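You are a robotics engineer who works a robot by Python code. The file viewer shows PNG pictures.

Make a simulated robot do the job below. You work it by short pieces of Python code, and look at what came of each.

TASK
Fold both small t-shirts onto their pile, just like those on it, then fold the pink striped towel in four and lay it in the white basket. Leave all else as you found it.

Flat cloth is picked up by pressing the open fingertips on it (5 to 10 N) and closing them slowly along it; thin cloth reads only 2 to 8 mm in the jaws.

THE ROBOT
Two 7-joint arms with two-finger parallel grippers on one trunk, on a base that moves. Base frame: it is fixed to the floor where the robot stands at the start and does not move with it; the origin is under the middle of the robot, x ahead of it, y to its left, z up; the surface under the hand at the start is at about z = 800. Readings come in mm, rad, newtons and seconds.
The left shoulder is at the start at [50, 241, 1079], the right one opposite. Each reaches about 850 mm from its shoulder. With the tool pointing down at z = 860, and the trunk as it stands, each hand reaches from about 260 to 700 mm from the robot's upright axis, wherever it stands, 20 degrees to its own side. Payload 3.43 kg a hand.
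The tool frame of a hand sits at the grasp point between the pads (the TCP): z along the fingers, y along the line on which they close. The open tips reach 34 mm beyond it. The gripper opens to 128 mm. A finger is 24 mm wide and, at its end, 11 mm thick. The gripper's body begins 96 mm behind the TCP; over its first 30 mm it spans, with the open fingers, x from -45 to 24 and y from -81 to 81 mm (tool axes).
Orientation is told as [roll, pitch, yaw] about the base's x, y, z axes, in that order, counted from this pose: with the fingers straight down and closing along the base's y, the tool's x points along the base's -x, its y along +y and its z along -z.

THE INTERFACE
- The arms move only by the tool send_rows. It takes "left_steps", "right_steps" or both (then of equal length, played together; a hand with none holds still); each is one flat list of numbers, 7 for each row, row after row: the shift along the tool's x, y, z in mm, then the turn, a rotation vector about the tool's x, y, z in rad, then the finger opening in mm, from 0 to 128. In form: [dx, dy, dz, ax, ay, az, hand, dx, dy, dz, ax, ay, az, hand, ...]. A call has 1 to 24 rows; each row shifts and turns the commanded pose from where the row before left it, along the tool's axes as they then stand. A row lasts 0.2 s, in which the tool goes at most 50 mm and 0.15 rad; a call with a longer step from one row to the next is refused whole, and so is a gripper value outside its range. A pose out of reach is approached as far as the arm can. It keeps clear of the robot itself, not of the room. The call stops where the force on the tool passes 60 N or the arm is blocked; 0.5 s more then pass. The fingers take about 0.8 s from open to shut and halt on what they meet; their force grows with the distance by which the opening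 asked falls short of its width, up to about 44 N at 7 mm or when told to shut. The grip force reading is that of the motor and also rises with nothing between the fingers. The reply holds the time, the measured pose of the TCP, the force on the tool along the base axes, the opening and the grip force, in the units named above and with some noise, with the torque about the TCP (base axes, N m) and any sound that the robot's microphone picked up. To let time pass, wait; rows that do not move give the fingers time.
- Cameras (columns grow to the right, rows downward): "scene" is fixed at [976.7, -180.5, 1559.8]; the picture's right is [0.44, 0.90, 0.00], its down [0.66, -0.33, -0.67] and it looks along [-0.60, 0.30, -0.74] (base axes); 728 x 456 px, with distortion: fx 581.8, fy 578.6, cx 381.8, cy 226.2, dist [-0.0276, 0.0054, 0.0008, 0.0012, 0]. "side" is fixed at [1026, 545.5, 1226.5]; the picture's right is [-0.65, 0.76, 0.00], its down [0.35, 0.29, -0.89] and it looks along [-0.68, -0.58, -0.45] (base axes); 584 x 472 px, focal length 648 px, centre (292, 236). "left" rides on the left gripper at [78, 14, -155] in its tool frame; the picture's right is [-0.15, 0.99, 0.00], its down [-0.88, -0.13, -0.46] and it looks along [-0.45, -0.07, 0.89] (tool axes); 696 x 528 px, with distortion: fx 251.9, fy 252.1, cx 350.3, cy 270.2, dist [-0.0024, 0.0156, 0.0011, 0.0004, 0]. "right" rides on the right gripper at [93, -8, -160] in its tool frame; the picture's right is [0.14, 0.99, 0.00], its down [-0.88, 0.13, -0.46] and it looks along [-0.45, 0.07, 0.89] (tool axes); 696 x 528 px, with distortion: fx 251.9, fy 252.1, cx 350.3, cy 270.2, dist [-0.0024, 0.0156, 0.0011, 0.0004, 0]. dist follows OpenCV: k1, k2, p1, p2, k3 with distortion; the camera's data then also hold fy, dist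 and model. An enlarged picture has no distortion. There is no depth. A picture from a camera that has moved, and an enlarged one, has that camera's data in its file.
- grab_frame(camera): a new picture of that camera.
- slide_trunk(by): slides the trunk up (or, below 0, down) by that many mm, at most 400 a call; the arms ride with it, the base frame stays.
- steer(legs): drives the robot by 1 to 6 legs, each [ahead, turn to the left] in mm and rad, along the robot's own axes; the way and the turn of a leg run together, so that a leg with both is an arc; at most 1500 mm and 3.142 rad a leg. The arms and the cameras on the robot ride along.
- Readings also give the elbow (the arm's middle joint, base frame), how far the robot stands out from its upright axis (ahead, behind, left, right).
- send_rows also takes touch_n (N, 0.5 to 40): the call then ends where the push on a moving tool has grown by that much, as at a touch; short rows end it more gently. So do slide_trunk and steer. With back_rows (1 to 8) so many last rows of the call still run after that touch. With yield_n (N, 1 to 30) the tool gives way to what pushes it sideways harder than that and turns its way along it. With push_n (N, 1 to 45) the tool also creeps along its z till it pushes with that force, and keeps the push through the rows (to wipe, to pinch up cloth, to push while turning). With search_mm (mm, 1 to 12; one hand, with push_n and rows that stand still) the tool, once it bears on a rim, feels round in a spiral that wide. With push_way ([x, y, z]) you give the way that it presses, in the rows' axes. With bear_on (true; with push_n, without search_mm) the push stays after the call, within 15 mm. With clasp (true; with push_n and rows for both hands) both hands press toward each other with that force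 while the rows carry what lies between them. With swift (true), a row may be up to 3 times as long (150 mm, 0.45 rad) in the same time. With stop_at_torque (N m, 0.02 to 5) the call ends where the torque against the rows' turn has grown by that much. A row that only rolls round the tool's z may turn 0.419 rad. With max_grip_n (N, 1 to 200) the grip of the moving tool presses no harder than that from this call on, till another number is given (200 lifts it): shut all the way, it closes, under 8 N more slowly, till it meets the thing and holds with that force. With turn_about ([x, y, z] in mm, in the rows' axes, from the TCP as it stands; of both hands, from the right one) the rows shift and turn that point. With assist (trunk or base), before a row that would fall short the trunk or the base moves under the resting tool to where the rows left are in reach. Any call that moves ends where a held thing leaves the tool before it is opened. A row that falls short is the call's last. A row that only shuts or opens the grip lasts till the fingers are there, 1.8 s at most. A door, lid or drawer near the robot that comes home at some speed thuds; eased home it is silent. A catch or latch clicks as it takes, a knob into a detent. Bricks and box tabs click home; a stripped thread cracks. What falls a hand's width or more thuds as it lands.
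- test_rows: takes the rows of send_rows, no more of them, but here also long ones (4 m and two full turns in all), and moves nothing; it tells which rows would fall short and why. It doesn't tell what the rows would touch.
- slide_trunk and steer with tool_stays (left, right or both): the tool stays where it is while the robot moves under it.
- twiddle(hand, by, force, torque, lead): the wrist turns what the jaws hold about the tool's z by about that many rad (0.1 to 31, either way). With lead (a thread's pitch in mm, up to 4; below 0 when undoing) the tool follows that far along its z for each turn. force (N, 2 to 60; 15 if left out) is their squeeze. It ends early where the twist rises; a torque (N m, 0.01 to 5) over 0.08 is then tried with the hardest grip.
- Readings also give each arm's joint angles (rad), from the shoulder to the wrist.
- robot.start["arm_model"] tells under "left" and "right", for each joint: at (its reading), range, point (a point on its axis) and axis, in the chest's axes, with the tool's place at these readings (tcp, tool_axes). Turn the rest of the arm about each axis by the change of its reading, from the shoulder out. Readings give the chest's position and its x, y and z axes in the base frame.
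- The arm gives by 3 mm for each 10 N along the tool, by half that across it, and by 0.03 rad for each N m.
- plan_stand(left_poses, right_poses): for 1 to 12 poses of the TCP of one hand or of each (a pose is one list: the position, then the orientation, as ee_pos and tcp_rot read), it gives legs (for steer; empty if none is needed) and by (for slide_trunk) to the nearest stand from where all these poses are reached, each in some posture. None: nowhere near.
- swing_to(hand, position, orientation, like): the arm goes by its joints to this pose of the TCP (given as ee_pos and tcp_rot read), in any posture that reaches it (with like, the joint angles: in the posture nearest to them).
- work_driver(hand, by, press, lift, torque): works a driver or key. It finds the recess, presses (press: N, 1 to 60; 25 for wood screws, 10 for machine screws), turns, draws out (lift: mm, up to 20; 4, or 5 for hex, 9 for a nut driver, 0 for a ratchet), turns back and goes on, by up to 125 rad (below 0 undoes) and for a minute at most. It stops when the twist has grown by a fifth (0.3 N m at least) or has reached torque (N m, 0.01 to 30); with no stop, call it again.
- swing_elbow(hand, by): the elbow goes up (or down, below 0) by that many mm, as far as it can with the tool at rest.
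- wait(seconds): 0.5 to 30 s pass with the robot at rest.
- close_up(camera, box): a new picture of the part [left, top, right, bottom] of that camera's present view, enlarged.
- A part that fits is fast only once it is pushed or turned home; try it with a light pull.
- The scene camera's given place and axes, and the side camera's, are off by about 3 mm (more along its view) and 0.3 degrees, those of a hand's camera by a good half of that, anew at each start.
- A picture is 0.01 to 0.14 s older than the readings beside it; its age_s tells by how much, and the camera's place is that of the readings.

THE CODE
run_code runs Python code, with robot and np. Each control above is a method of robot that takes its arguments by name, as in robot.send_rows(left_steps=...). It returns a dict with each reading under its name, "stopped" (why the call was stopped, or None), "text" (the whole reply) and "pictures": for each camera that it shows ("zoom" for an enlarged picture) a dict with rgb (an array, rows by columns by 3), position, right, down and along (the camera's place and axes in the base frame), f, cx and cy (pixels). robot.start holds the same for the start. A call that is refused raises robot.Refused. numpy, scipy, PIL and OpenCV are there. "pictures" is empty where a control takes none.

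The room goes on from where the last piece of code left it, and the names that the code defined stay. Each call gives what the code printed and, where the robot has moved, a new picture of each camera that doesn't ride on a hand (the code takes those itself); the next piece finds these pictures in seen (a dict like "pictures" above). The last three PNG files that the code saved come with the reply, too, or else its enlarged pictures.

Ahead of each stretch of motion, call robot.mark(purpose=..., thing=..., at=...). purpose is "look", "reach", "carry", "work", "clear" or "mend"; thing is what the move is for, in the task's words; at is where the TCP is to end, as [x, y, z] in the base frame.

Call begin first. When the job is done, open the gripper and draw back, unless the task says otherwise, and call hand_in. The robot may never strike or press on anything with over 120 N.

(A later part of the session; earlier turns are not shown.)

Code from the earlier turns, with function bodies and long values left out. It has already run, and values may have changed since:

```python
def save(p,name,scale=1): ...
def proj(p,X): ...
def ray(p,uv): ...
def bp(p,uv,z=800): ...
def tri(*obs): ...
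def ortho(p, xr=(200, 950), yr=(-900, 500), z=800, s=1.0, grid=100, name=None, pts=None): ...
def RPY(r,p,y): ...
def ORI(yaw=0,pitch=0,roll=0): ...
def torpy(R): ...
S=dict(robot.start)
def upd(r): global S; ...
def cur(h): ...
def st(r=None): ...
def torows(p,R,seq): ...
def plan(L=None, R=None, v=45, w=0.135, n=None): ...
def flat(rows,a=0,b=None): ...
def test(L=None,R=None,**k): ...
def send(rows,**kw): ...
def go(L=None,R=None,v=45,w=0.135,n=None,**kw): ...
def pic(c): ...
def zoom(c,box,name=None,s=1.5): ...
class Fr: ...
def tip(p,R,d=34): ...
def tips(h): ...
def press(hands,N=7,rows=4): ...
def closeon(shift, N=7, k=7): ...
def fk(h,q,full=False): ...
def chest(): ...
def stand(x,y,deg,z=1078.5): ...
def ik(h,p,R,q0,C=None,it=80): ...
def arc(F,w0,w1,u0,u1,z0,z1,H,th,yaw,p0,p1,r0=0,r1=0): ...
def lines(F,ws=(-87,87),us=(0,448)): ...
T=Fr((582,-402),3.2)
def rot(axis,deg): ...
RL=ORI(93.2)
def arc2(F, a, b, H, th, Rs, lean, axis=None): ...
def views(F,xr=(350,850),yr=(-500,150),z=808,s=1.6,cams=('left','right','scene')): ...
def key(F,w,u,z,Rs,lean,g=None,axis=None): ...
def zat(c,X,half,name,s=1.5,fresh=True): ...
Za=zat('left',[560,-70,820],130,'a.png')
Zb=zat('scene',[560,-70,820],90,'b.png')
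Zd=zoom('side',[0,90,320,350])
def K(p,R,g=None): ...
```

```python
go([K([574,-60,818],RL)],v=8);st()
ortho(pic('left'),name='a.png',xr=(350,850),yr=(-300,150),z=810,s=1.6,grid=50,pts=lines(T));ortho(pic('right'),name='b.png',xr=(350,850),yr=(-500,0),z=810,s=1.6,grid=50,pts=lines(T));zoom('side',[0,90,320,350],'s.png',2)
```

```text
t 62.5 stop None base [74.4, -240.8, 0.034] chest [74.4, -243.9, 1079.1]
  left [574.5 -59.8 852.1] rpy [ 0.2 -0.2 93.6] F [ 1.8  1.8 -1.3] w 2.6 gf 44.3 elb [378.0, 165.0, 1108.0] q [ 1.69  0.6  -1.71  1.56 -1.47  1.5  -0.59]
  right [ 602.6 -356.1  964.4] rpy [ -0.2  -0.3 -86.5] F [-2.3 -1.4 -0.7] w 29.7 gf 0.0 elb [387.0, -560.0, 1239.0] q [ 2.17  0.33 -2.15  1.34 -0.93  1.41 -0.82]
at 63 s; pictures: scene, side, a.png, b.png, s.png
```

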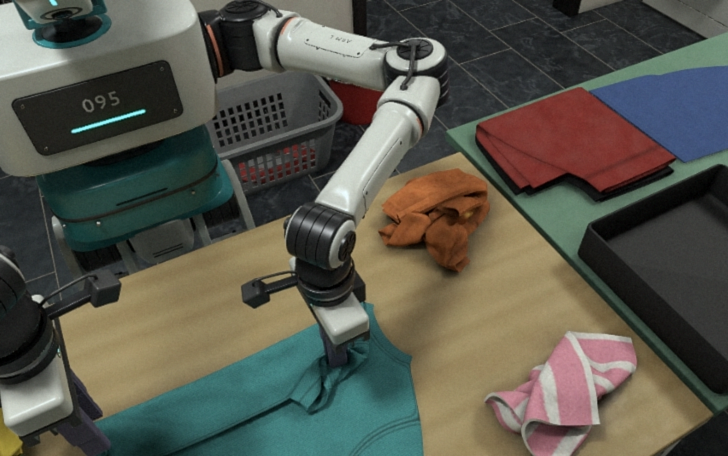

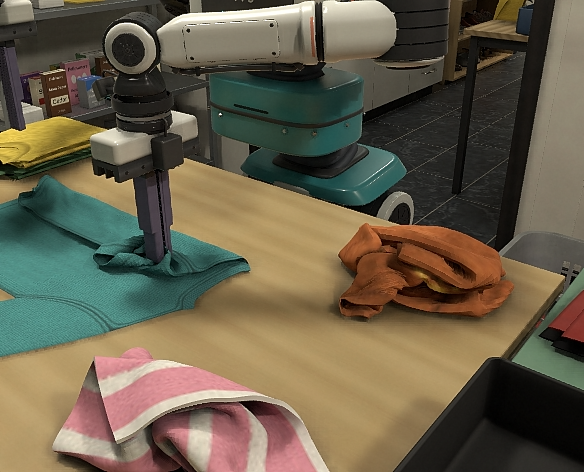

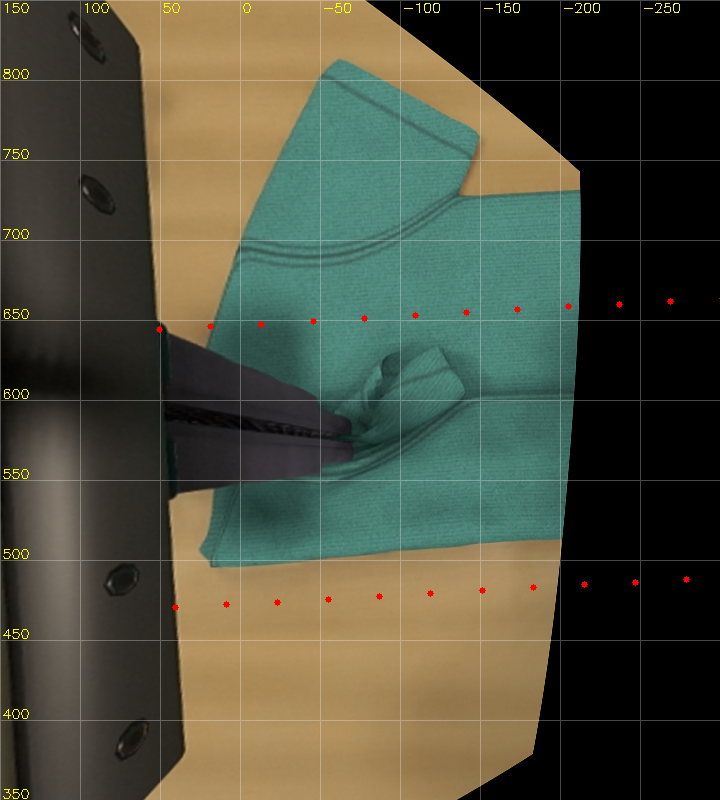

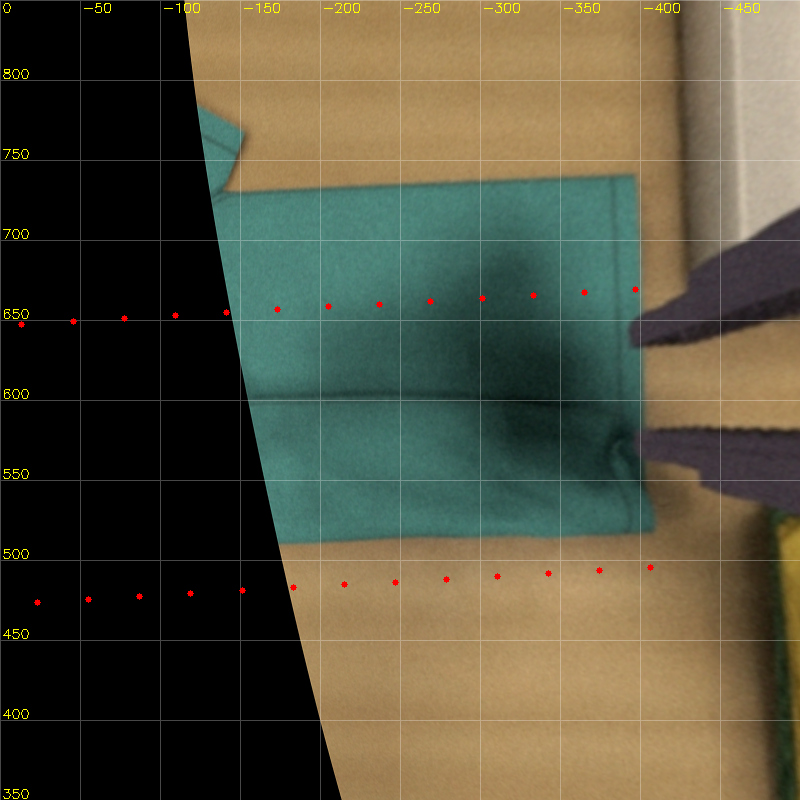

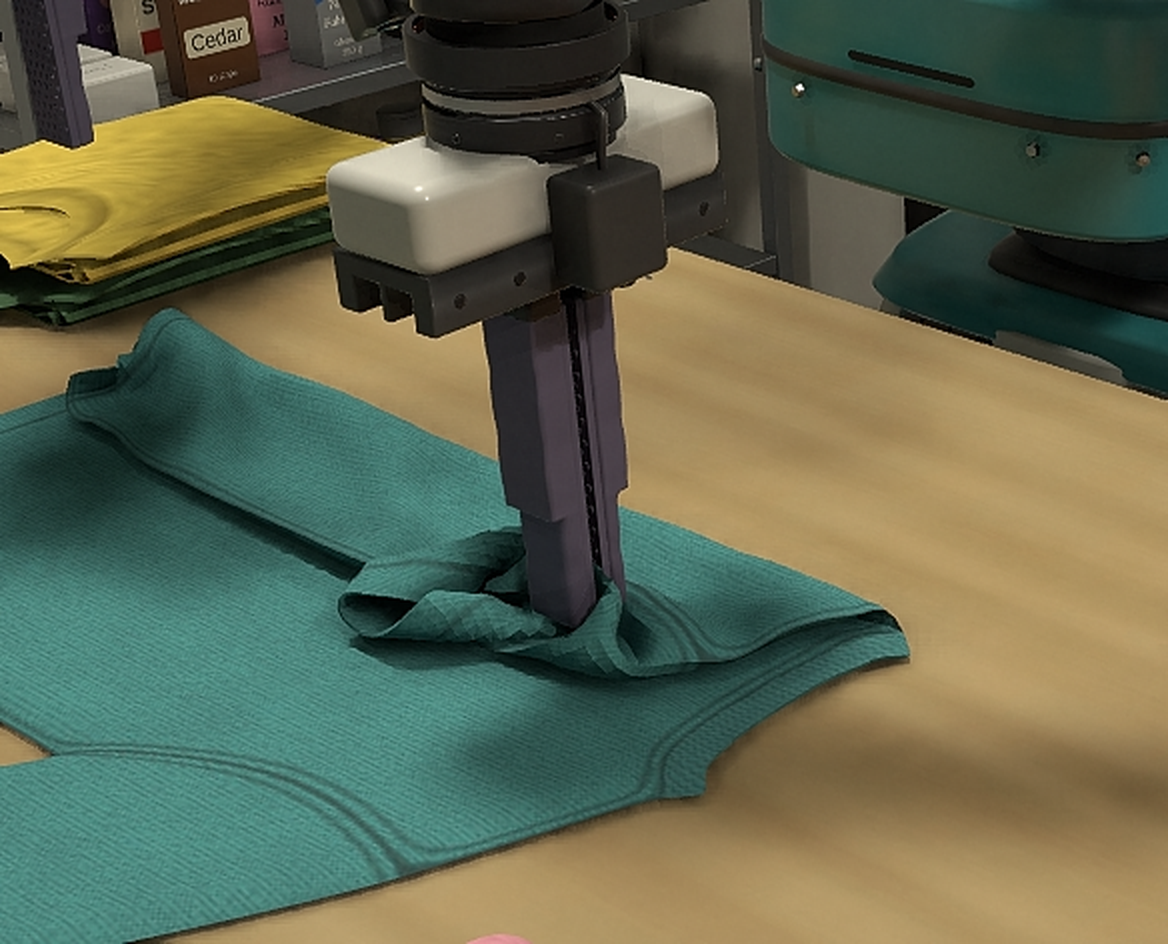

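```python
w0,u0=T.inv(tips('left'));print(w0,u0)
L=[key(T,20,338,850,RL,0),key(T,-10,338,895,RL,0),key(T,-60,336,915,RL,0),key(T,-110,334,905,RL,0),key(T,-155,332,868,RL,0)]
r=test(L)
if 'every row' in r['text']:
    robot.mark(purpose='mend',thing='teal t-shirt',at=list(L[-1][0]))
    go(L,v=30);st();ortho(pic('right'),name='b.png',xr=(350,850),yr=(-500,0),z=810,s=1.6,grid=50,pts=lines(T));zoom('side',[0,90,320,350],'s.png',2)
```

```text
11.5 342.2
9 rows; every row is in reach
t 65.1 stop None base [74.5, -240.8, 0.034] chest [74.4, -243.8, 1078.9]
  left [408.3 -78.5 901.9] rpy [ 0.1  0.2 93.1] F [0.6 1.3 0.2] w 2.6 gf 43.9 elb [333.0, 213.0, 1141.0] q [ 1.85  0.8  -1.65  2.22 -1.34  1.54 -0.14]
  right [ 602.6 -356.1  964.4] rpy [ -0.2  -0.3 -86.6] F [-1.  -1.2 -1.6] w 29.7 gf 0.0 elb [387.0, -560.0, 1239.0] q [ 2.17  0.33 -2.15  1.34 -0.93  1.41 -0.82]
at 65 s; pictures: scene, side, b.png, s.png
```

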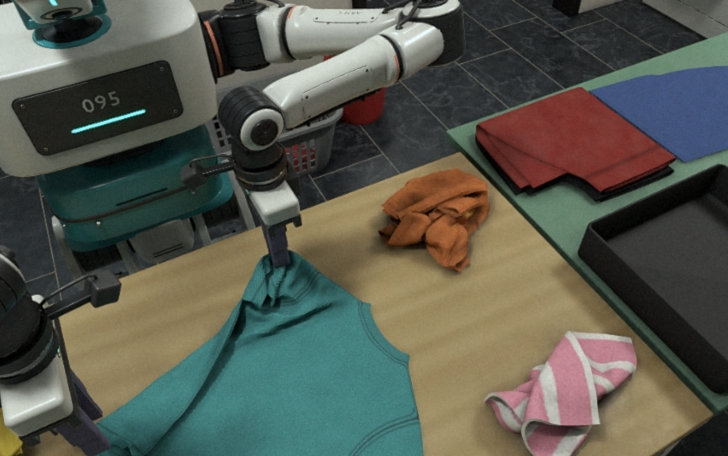

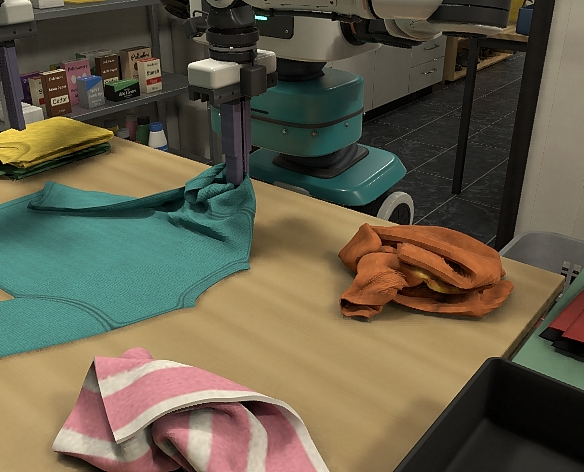

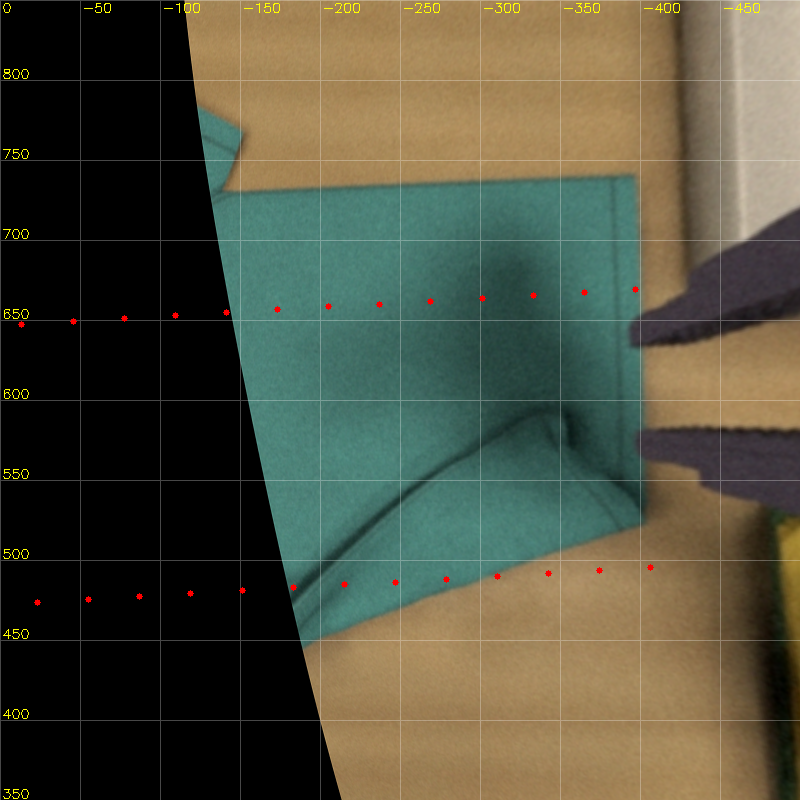

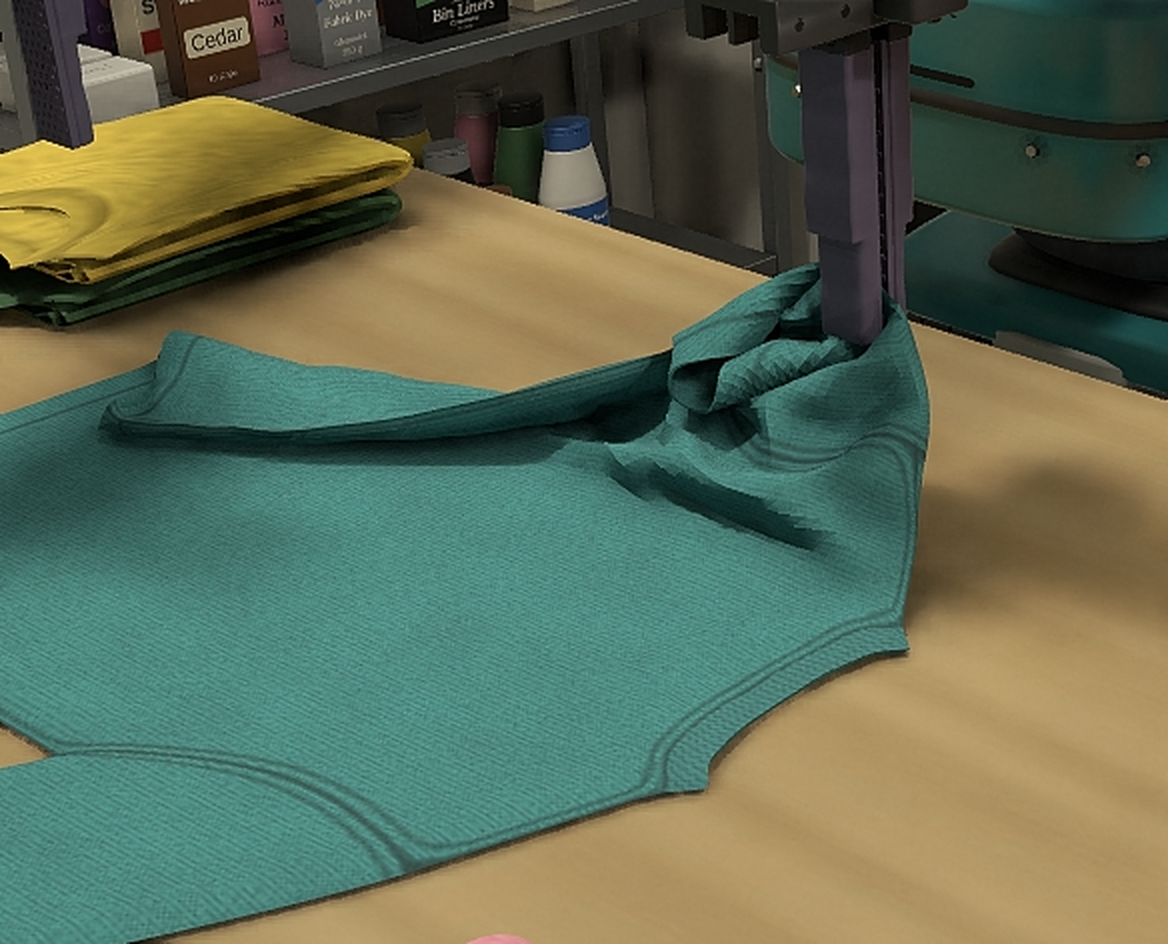

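```python
Za=zat('left',[430,-110,860],130,'a.png');Zc=zat('right',[570,-340,815],110,'b.png');Zs=zat('side',[570,-340,815],50,'c.png')
```

```text
at 65 s; pictures: a.png, b.png, c.png
```

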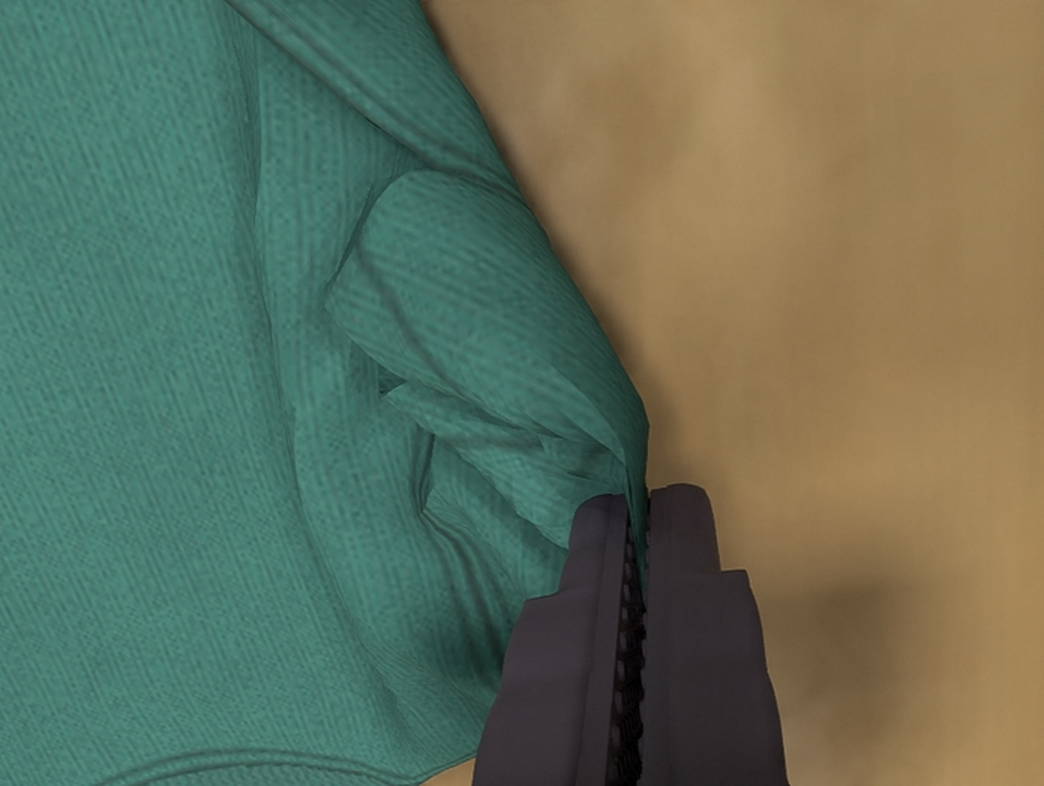

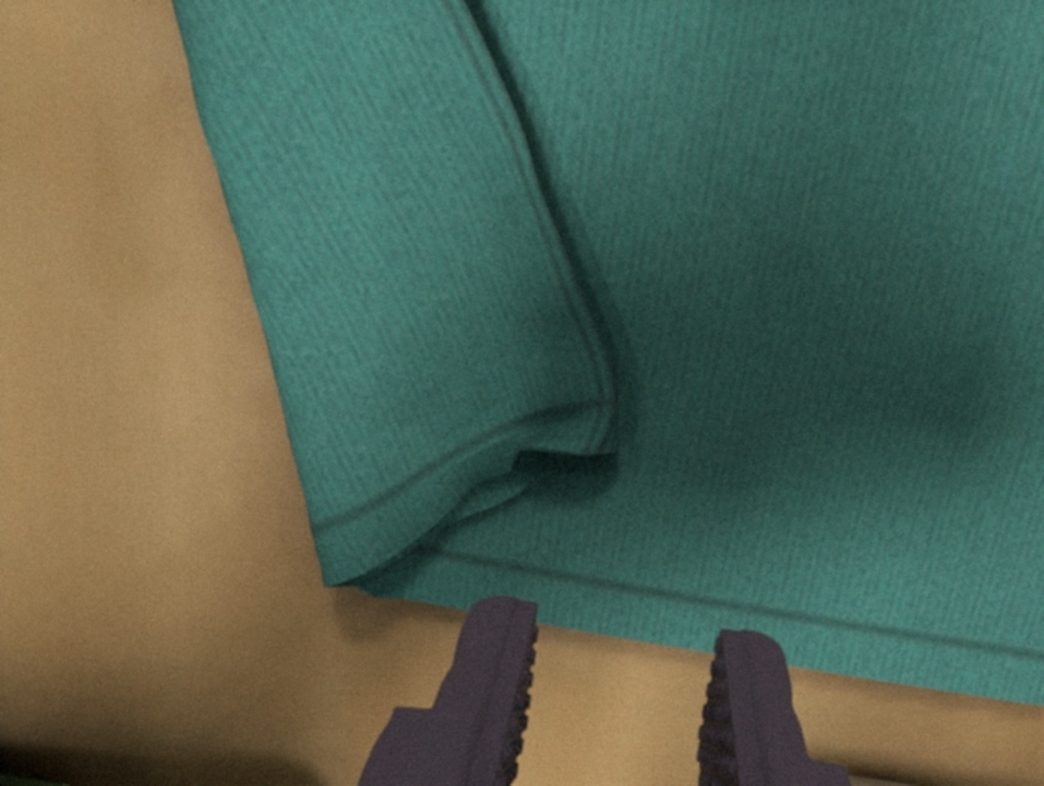

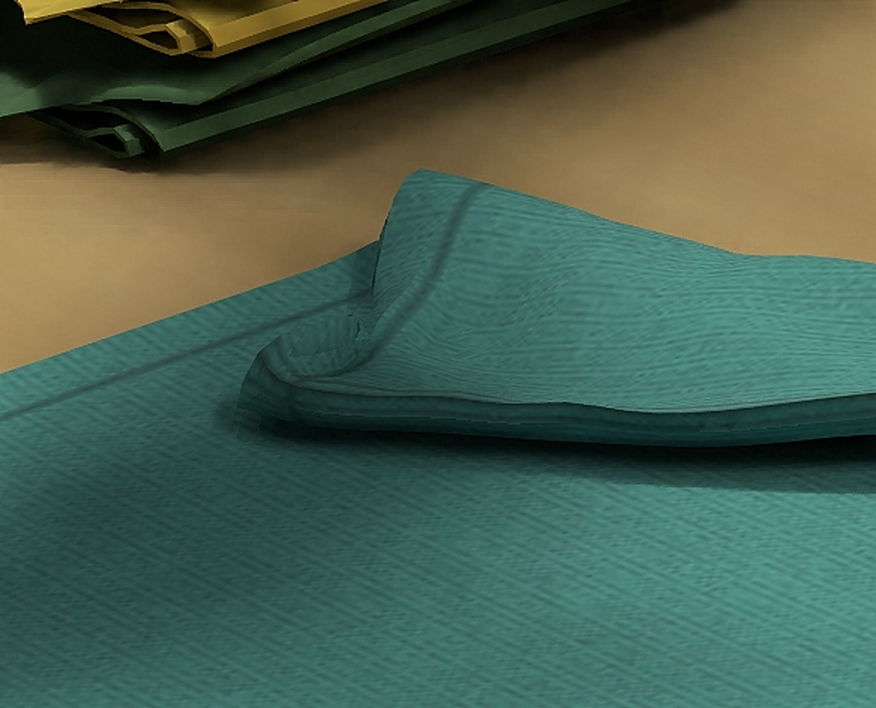

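```python
print(tri((Zc,(612/1.5,405/1.5)),(Zs,(290/1.5,385/1.5))),tri((Zc,(615/1.5,452/1.5)),(Zs,(240/1.5,400/1.5))))
print([bp(Zc,(u/1.5,v/1.5),818).round() for u,v in[(612,380),(590,300),(545,190),(470,5)]])
Rn=ORI(-86.8-22)
c=np.array([576,-329.])
Rr=[K([*c,860],Rn,36),K([*c,808],Rn,36),K([*c,808],Rn,0)]
r=test(R=Rr)
if 'every row' in r['text']:
    robot.mark(purpose='mend',thing='teal t-shirt',at=list(Rr[-1][0]))
    go(R=Rr[:2],v=[45,20]);st();zoom('right',[230,170,470,350],'r.png');zat('side',[570,-340,815],50,'c.png')
```

```text
(array([ 594. , -338.4,  818.5]), [2.4, 2.4]) (array([ 597.1, -351.5,  812.7]), [2.4, 2.4])
[array([ 591., -331.,  818.]), array([ 582., -314.,  818.]), array([ 567., -292.,  818.]), array([ 545., -259.,  818.])]
6 rows; every row is in reach
t 67.1 stop None base [74.4, -240.9, 0.034] chest [74.3, -243.8, 1078.2]
  left [408.4 -78.4 901.9] rpy [ 0.1  0.2 93.1] F [-0.9  1.8  0. ] w 2.6 gf 43.8 elb [333.0, 213.0, 1140.0] q [ 1.85  0.8  -1.65  2.22 -1.34  1.55 -0.14]
  right [ 575.8 -328.2  841.3] rpy [  -0.3   -0.2 -108.9] F [-1.3 -2.3 -1.5] w 34.6 gf 0.2 elb [412.0, -550.0, 1195.0] q [ 2.01  0.3  -2.22  1.51 -1.07  1.14 -0.25]
at 67 s; pictures: scene, side, r.png, c.png
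```

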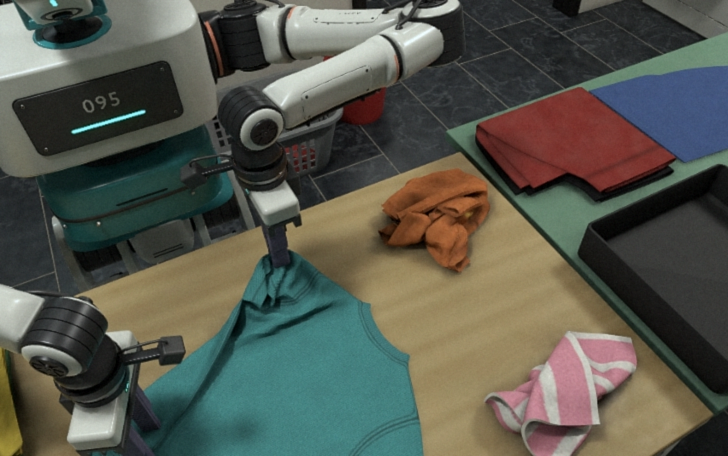

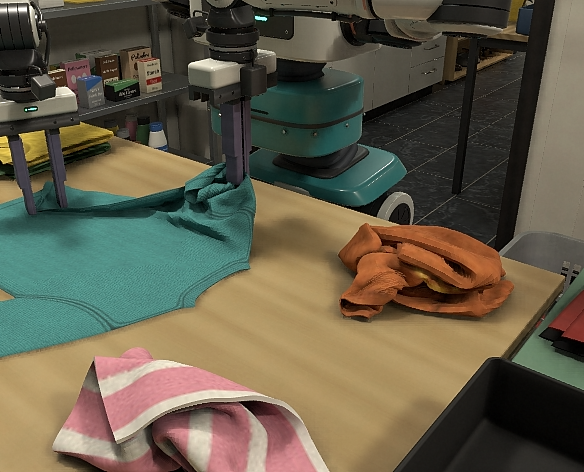

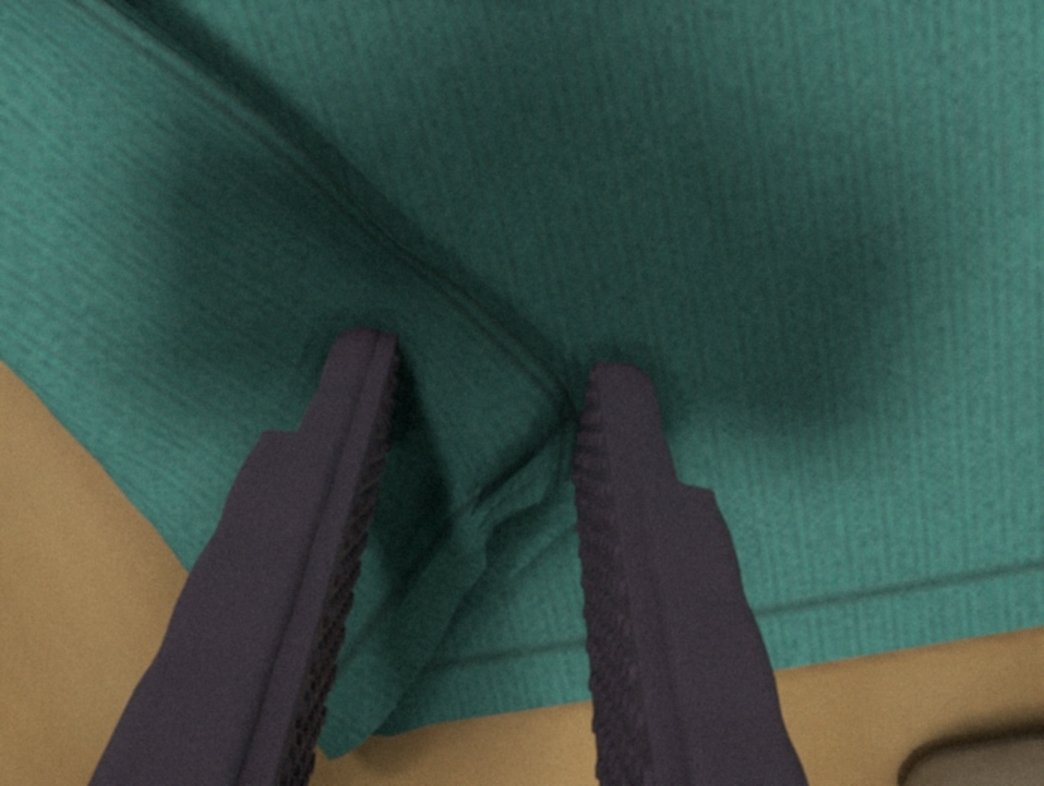

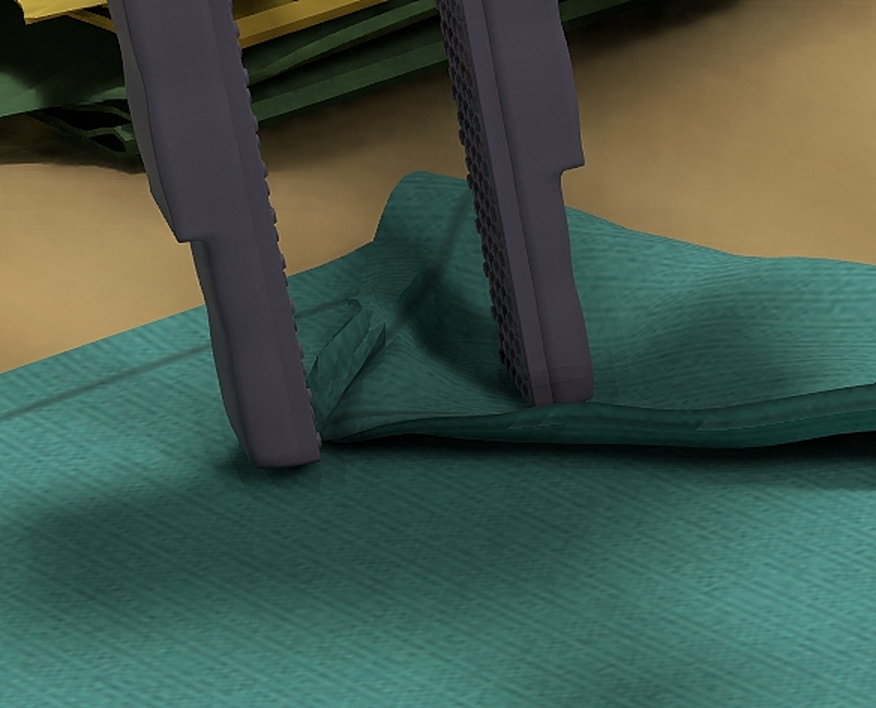

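```python
p,R=cur('right')
go(R=[(p+R[:,1]*-10+[0,0,1],None,0)],n=[6]);st()
if S['right_grip_width']>.8:
    p,R=cur('right');go(R=[(p+[-20,-6,35],None,None)],v=20);st()
zoom('right',[200,130,500,350],'r.png');zat('side',[570,-340,815],70,'c.png')
```

```text
t 68.6 stop None base [74.4, -240.9, 0.034] chest [74.3, -243.8, 1078.2]
  left [408.4 -78.5 901.8] rpy [ 0.1  0.2 93.1] F [-0.7  1.7 -0.2] w 2.6 gf 44.1 elb [333.0, 213.0, 1140.0] q [ 1.85  0.79 -1.65  2.22 -1.34  1.55 -0.14]
  right [ 565.8 -325.5  842.8] rpy [-1.000e-01  2.000e-01 -1.089e+02] F [-0.5 -1.4 -0.8] w 3.0 gf 44.7 elb [409.0, -553.0, 1199.0] q [ 2.03  0.31 -2.22  1.56 -1.08  1.12 -0.21]
t 69.7 stop None base [74.4, -240.9, 0.034] chest [74.4, -243.8, 1078.2]
  left [408.5 -78.5 901.8] rpy [ 0.1  0.2 93.1] F [-1.3  1.9 -0.5] w 2.6 gf 44.1 elb [333.0, 213.0, 1140.0] q [ 1.85  0.8  -1.65  2.22 -1.34  1.55 -0.14]
  right [ 545.8 -330.9  878.5] rpy [-1.000e-01  2.000e-01 -1.089e+02] F [-1.4 -0.3 -2.5] w 3.0 gf 43.8 elb [394.0, -568.0, 1221.0] q [ 2.11  0.36 -2.19  1.66 -1.05  1.17 -0.18]
at 70 s; pictures: scene, side, r.png, c.png
```

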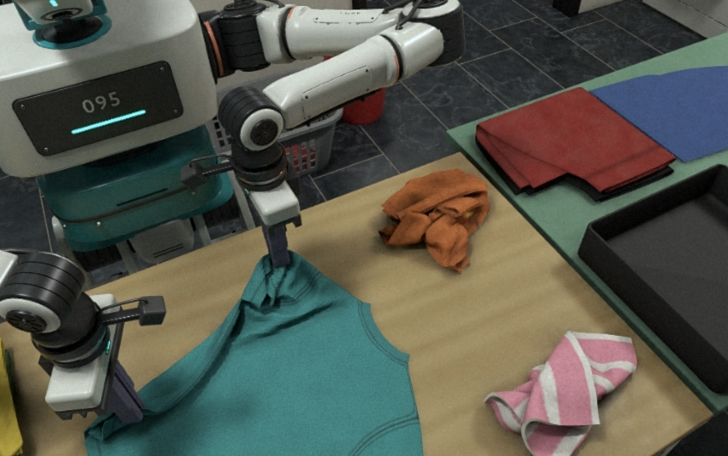

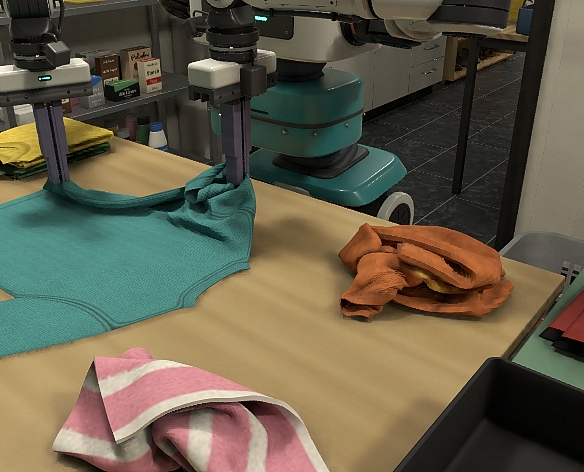

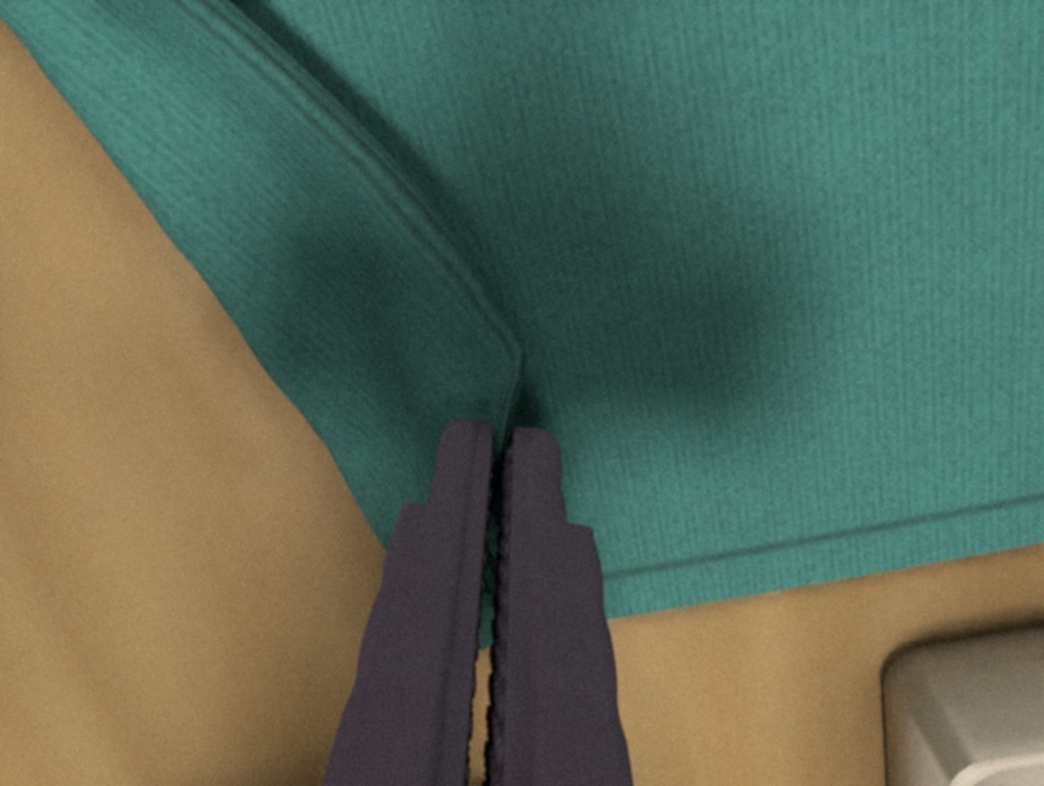

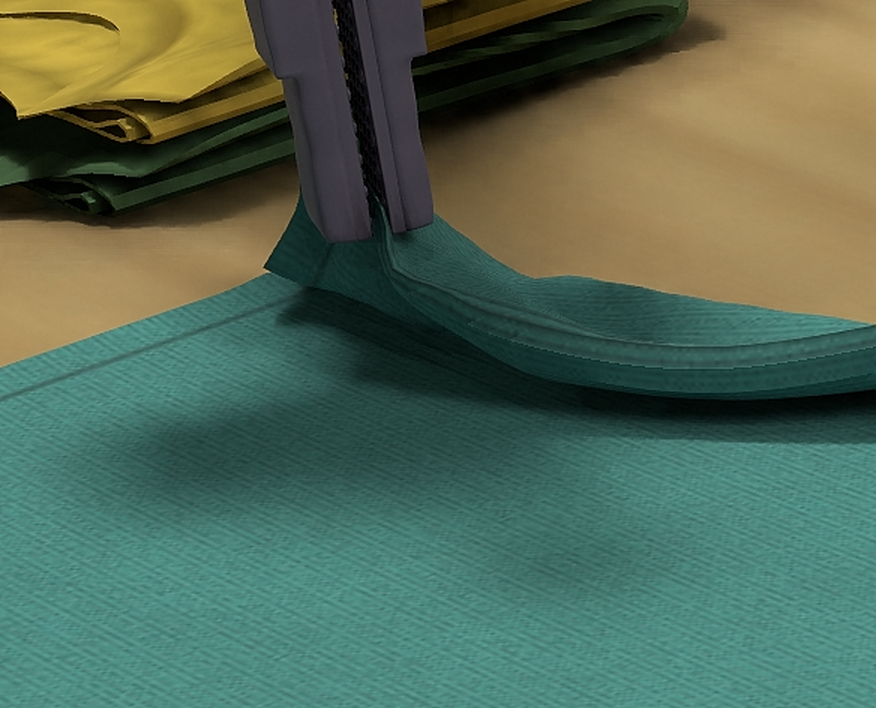

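```python
Rn2=ORI(-86.8-10)
L=[key(T,-168,332,850,RL,0),key(T,-180,331,828,RL,0),key(T,-186,330,812,RL,0)]
Rr=[key(T,-75,38,868,Rn2,0),key(T,-108,26,856,Rn2,-5),key(T,-132,22,832,Rn2,-15)]
r=test(L,Rr)
if 'every row' in r['text']:
    go(L,Rr,v=25);st()
    go([key(T,-190,330,812,RL,0,40),key(T,-205,330,840,RL,0,40),key(T,-200,330,900,RL,0,40)],n=[3,1,2]);st()
    ortho(pic('scene'),name='b.png',xr=(250,750),yr=(-500,150),z=808,s=1.6,grid=50,pts=lines(T));save(pic('left'),'l.png',1.5);zoom('side',[0,90,320,350],'s.png',2)
```

```text
5 rows; every row is in reach
t 71.6 stop None base [74.4, -240.9, 0.034] chest [74.3, -243.8, 1078.6]
  left [377.9 -82.4 846.1] rpy [ 0.1  0.2 93.1] F [-1.   1.9  1.1] w 2.6 gf 43.9 elb [337.0, 214.0, 1115.0] q [ 1.74  0.8  -1.74  2.34 -1.51  1.45 -0.02]
  right [ 440.6 -388.5  864.5] rpy [ 14.6   2.3 -96.4] F [-1.9  0.2 -0.4] w 3.0 gf 43.7 elb [342.0, -658.0, 1226.0] q [ 2.24  0.67 -2.22  2.38 -1.61  1.08  0.18]
t 73.4 stop None base [74.4, -240.9, 0.034] chest [74.4, -243.8, 1079.4]
  left [363.7 -84.4 934. ] rpy [-0.1 -0.2 93. ] F [-1.6  0.8 -2.8] w 40.3 gf 0.1 elb [327.0, 213.0, 1160.0] q [ 1.93  0.8  -1.57  2.34 -1.22  1.58 -0.  ]
  right [ 440.9 -388.5  864.6] rpy [ 14.5   2.2 -96.4] F [-0.4 -0.4 -1.3] w 3.0 gf 44.5 elb [343.0, -657.0, 1227.0] q [ 2.24  0.67 -2.22  2.37 -1.61  1.08  0.18]
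at 74 s; pictures: scene, side, b.png, l.png, s.png
```

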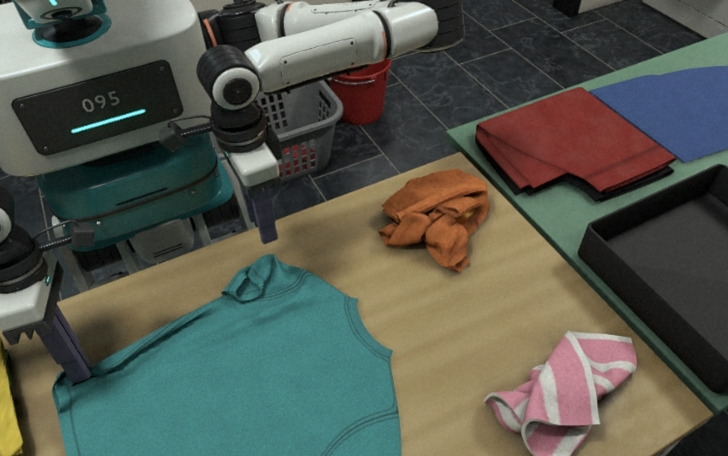

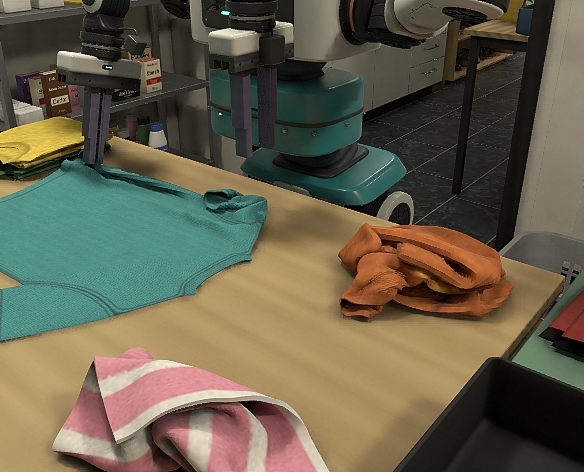

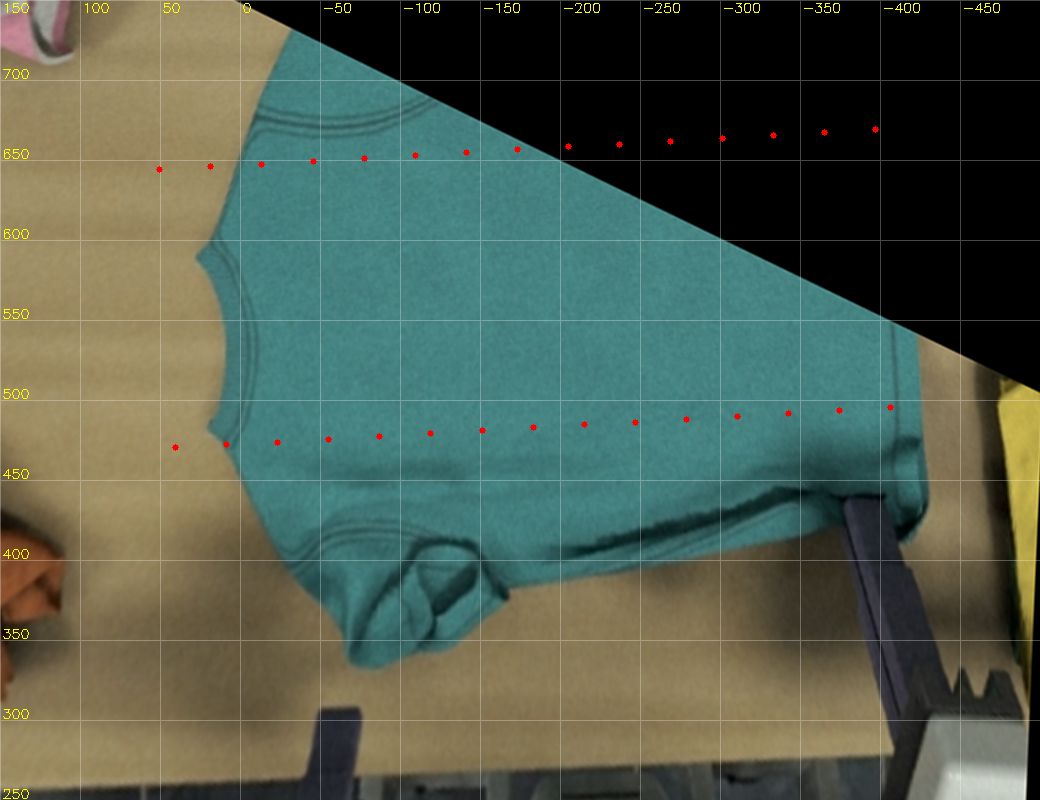

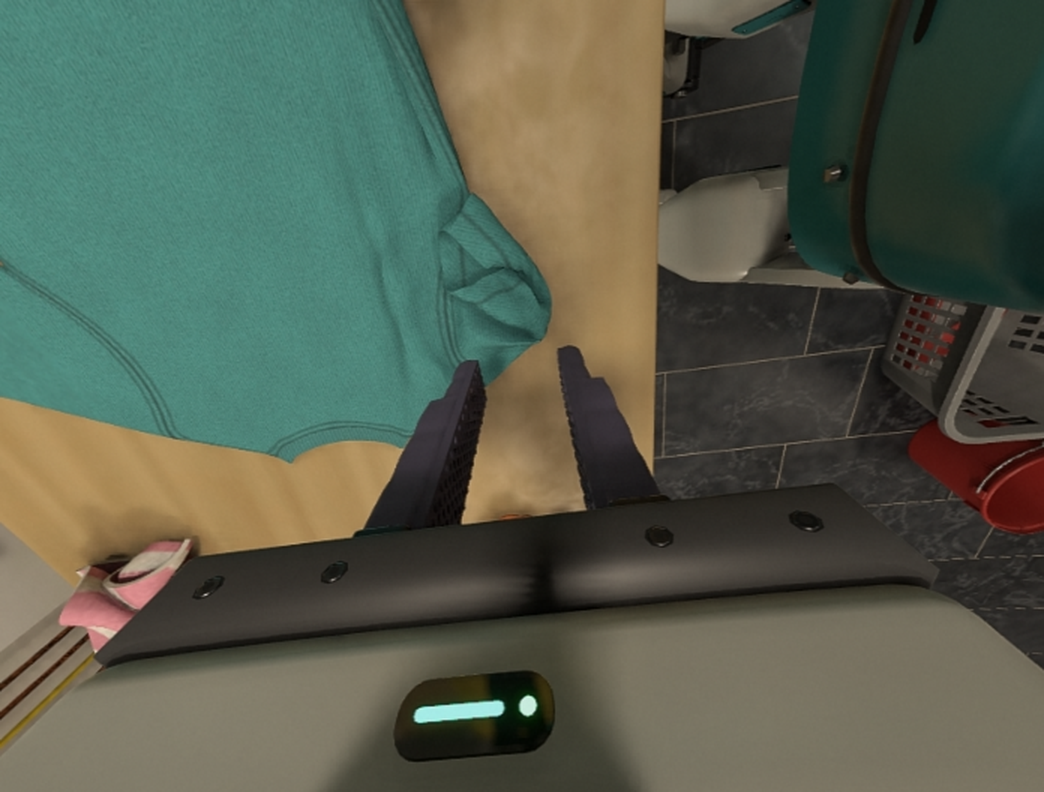

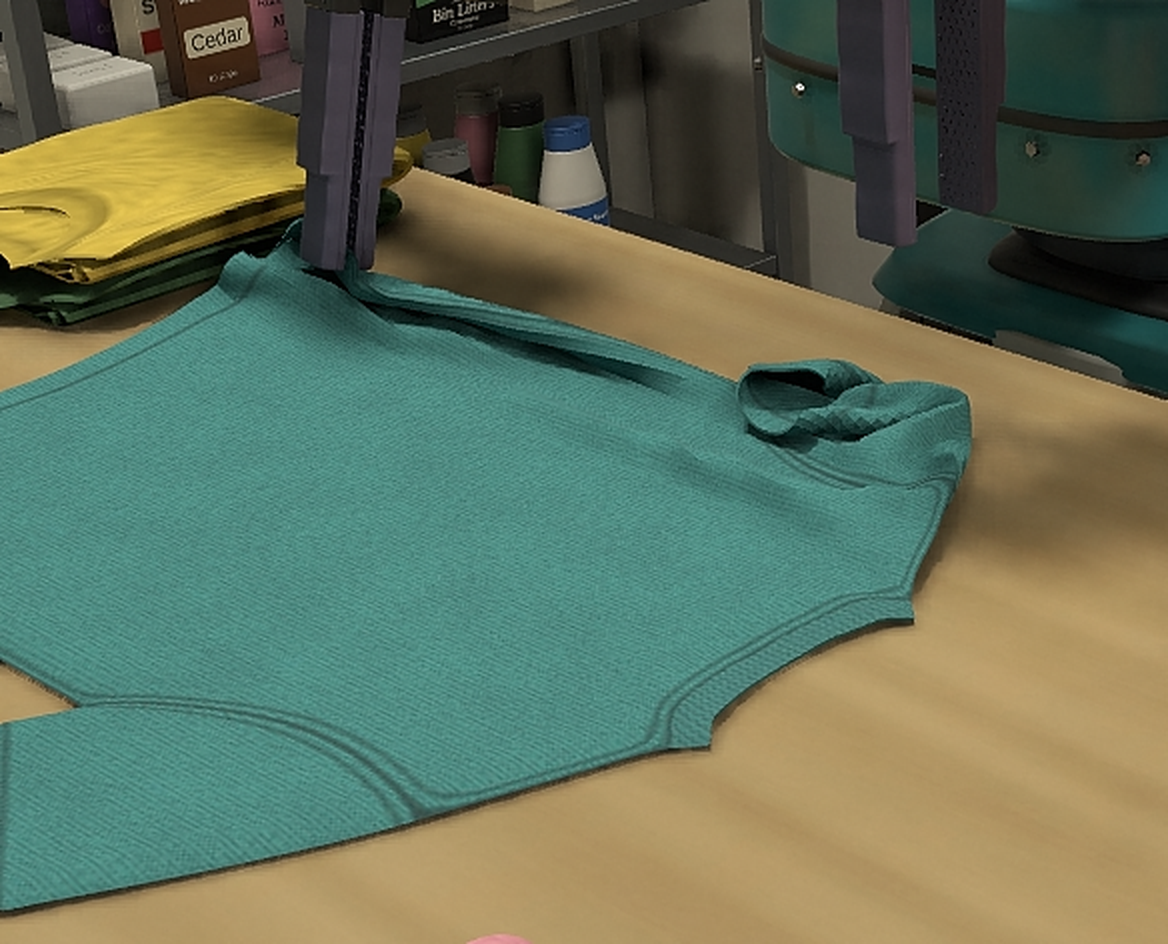

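```python
Za=zat('left',[385,-115,825],75,'a.png');Zb=zat('scene',[385,-115,825],55,'b.png');Zs=zat('side',[385,-115,825],50,'c.png')
```

```text
at 74 s; pictures: a.png, b.png, c.png
```

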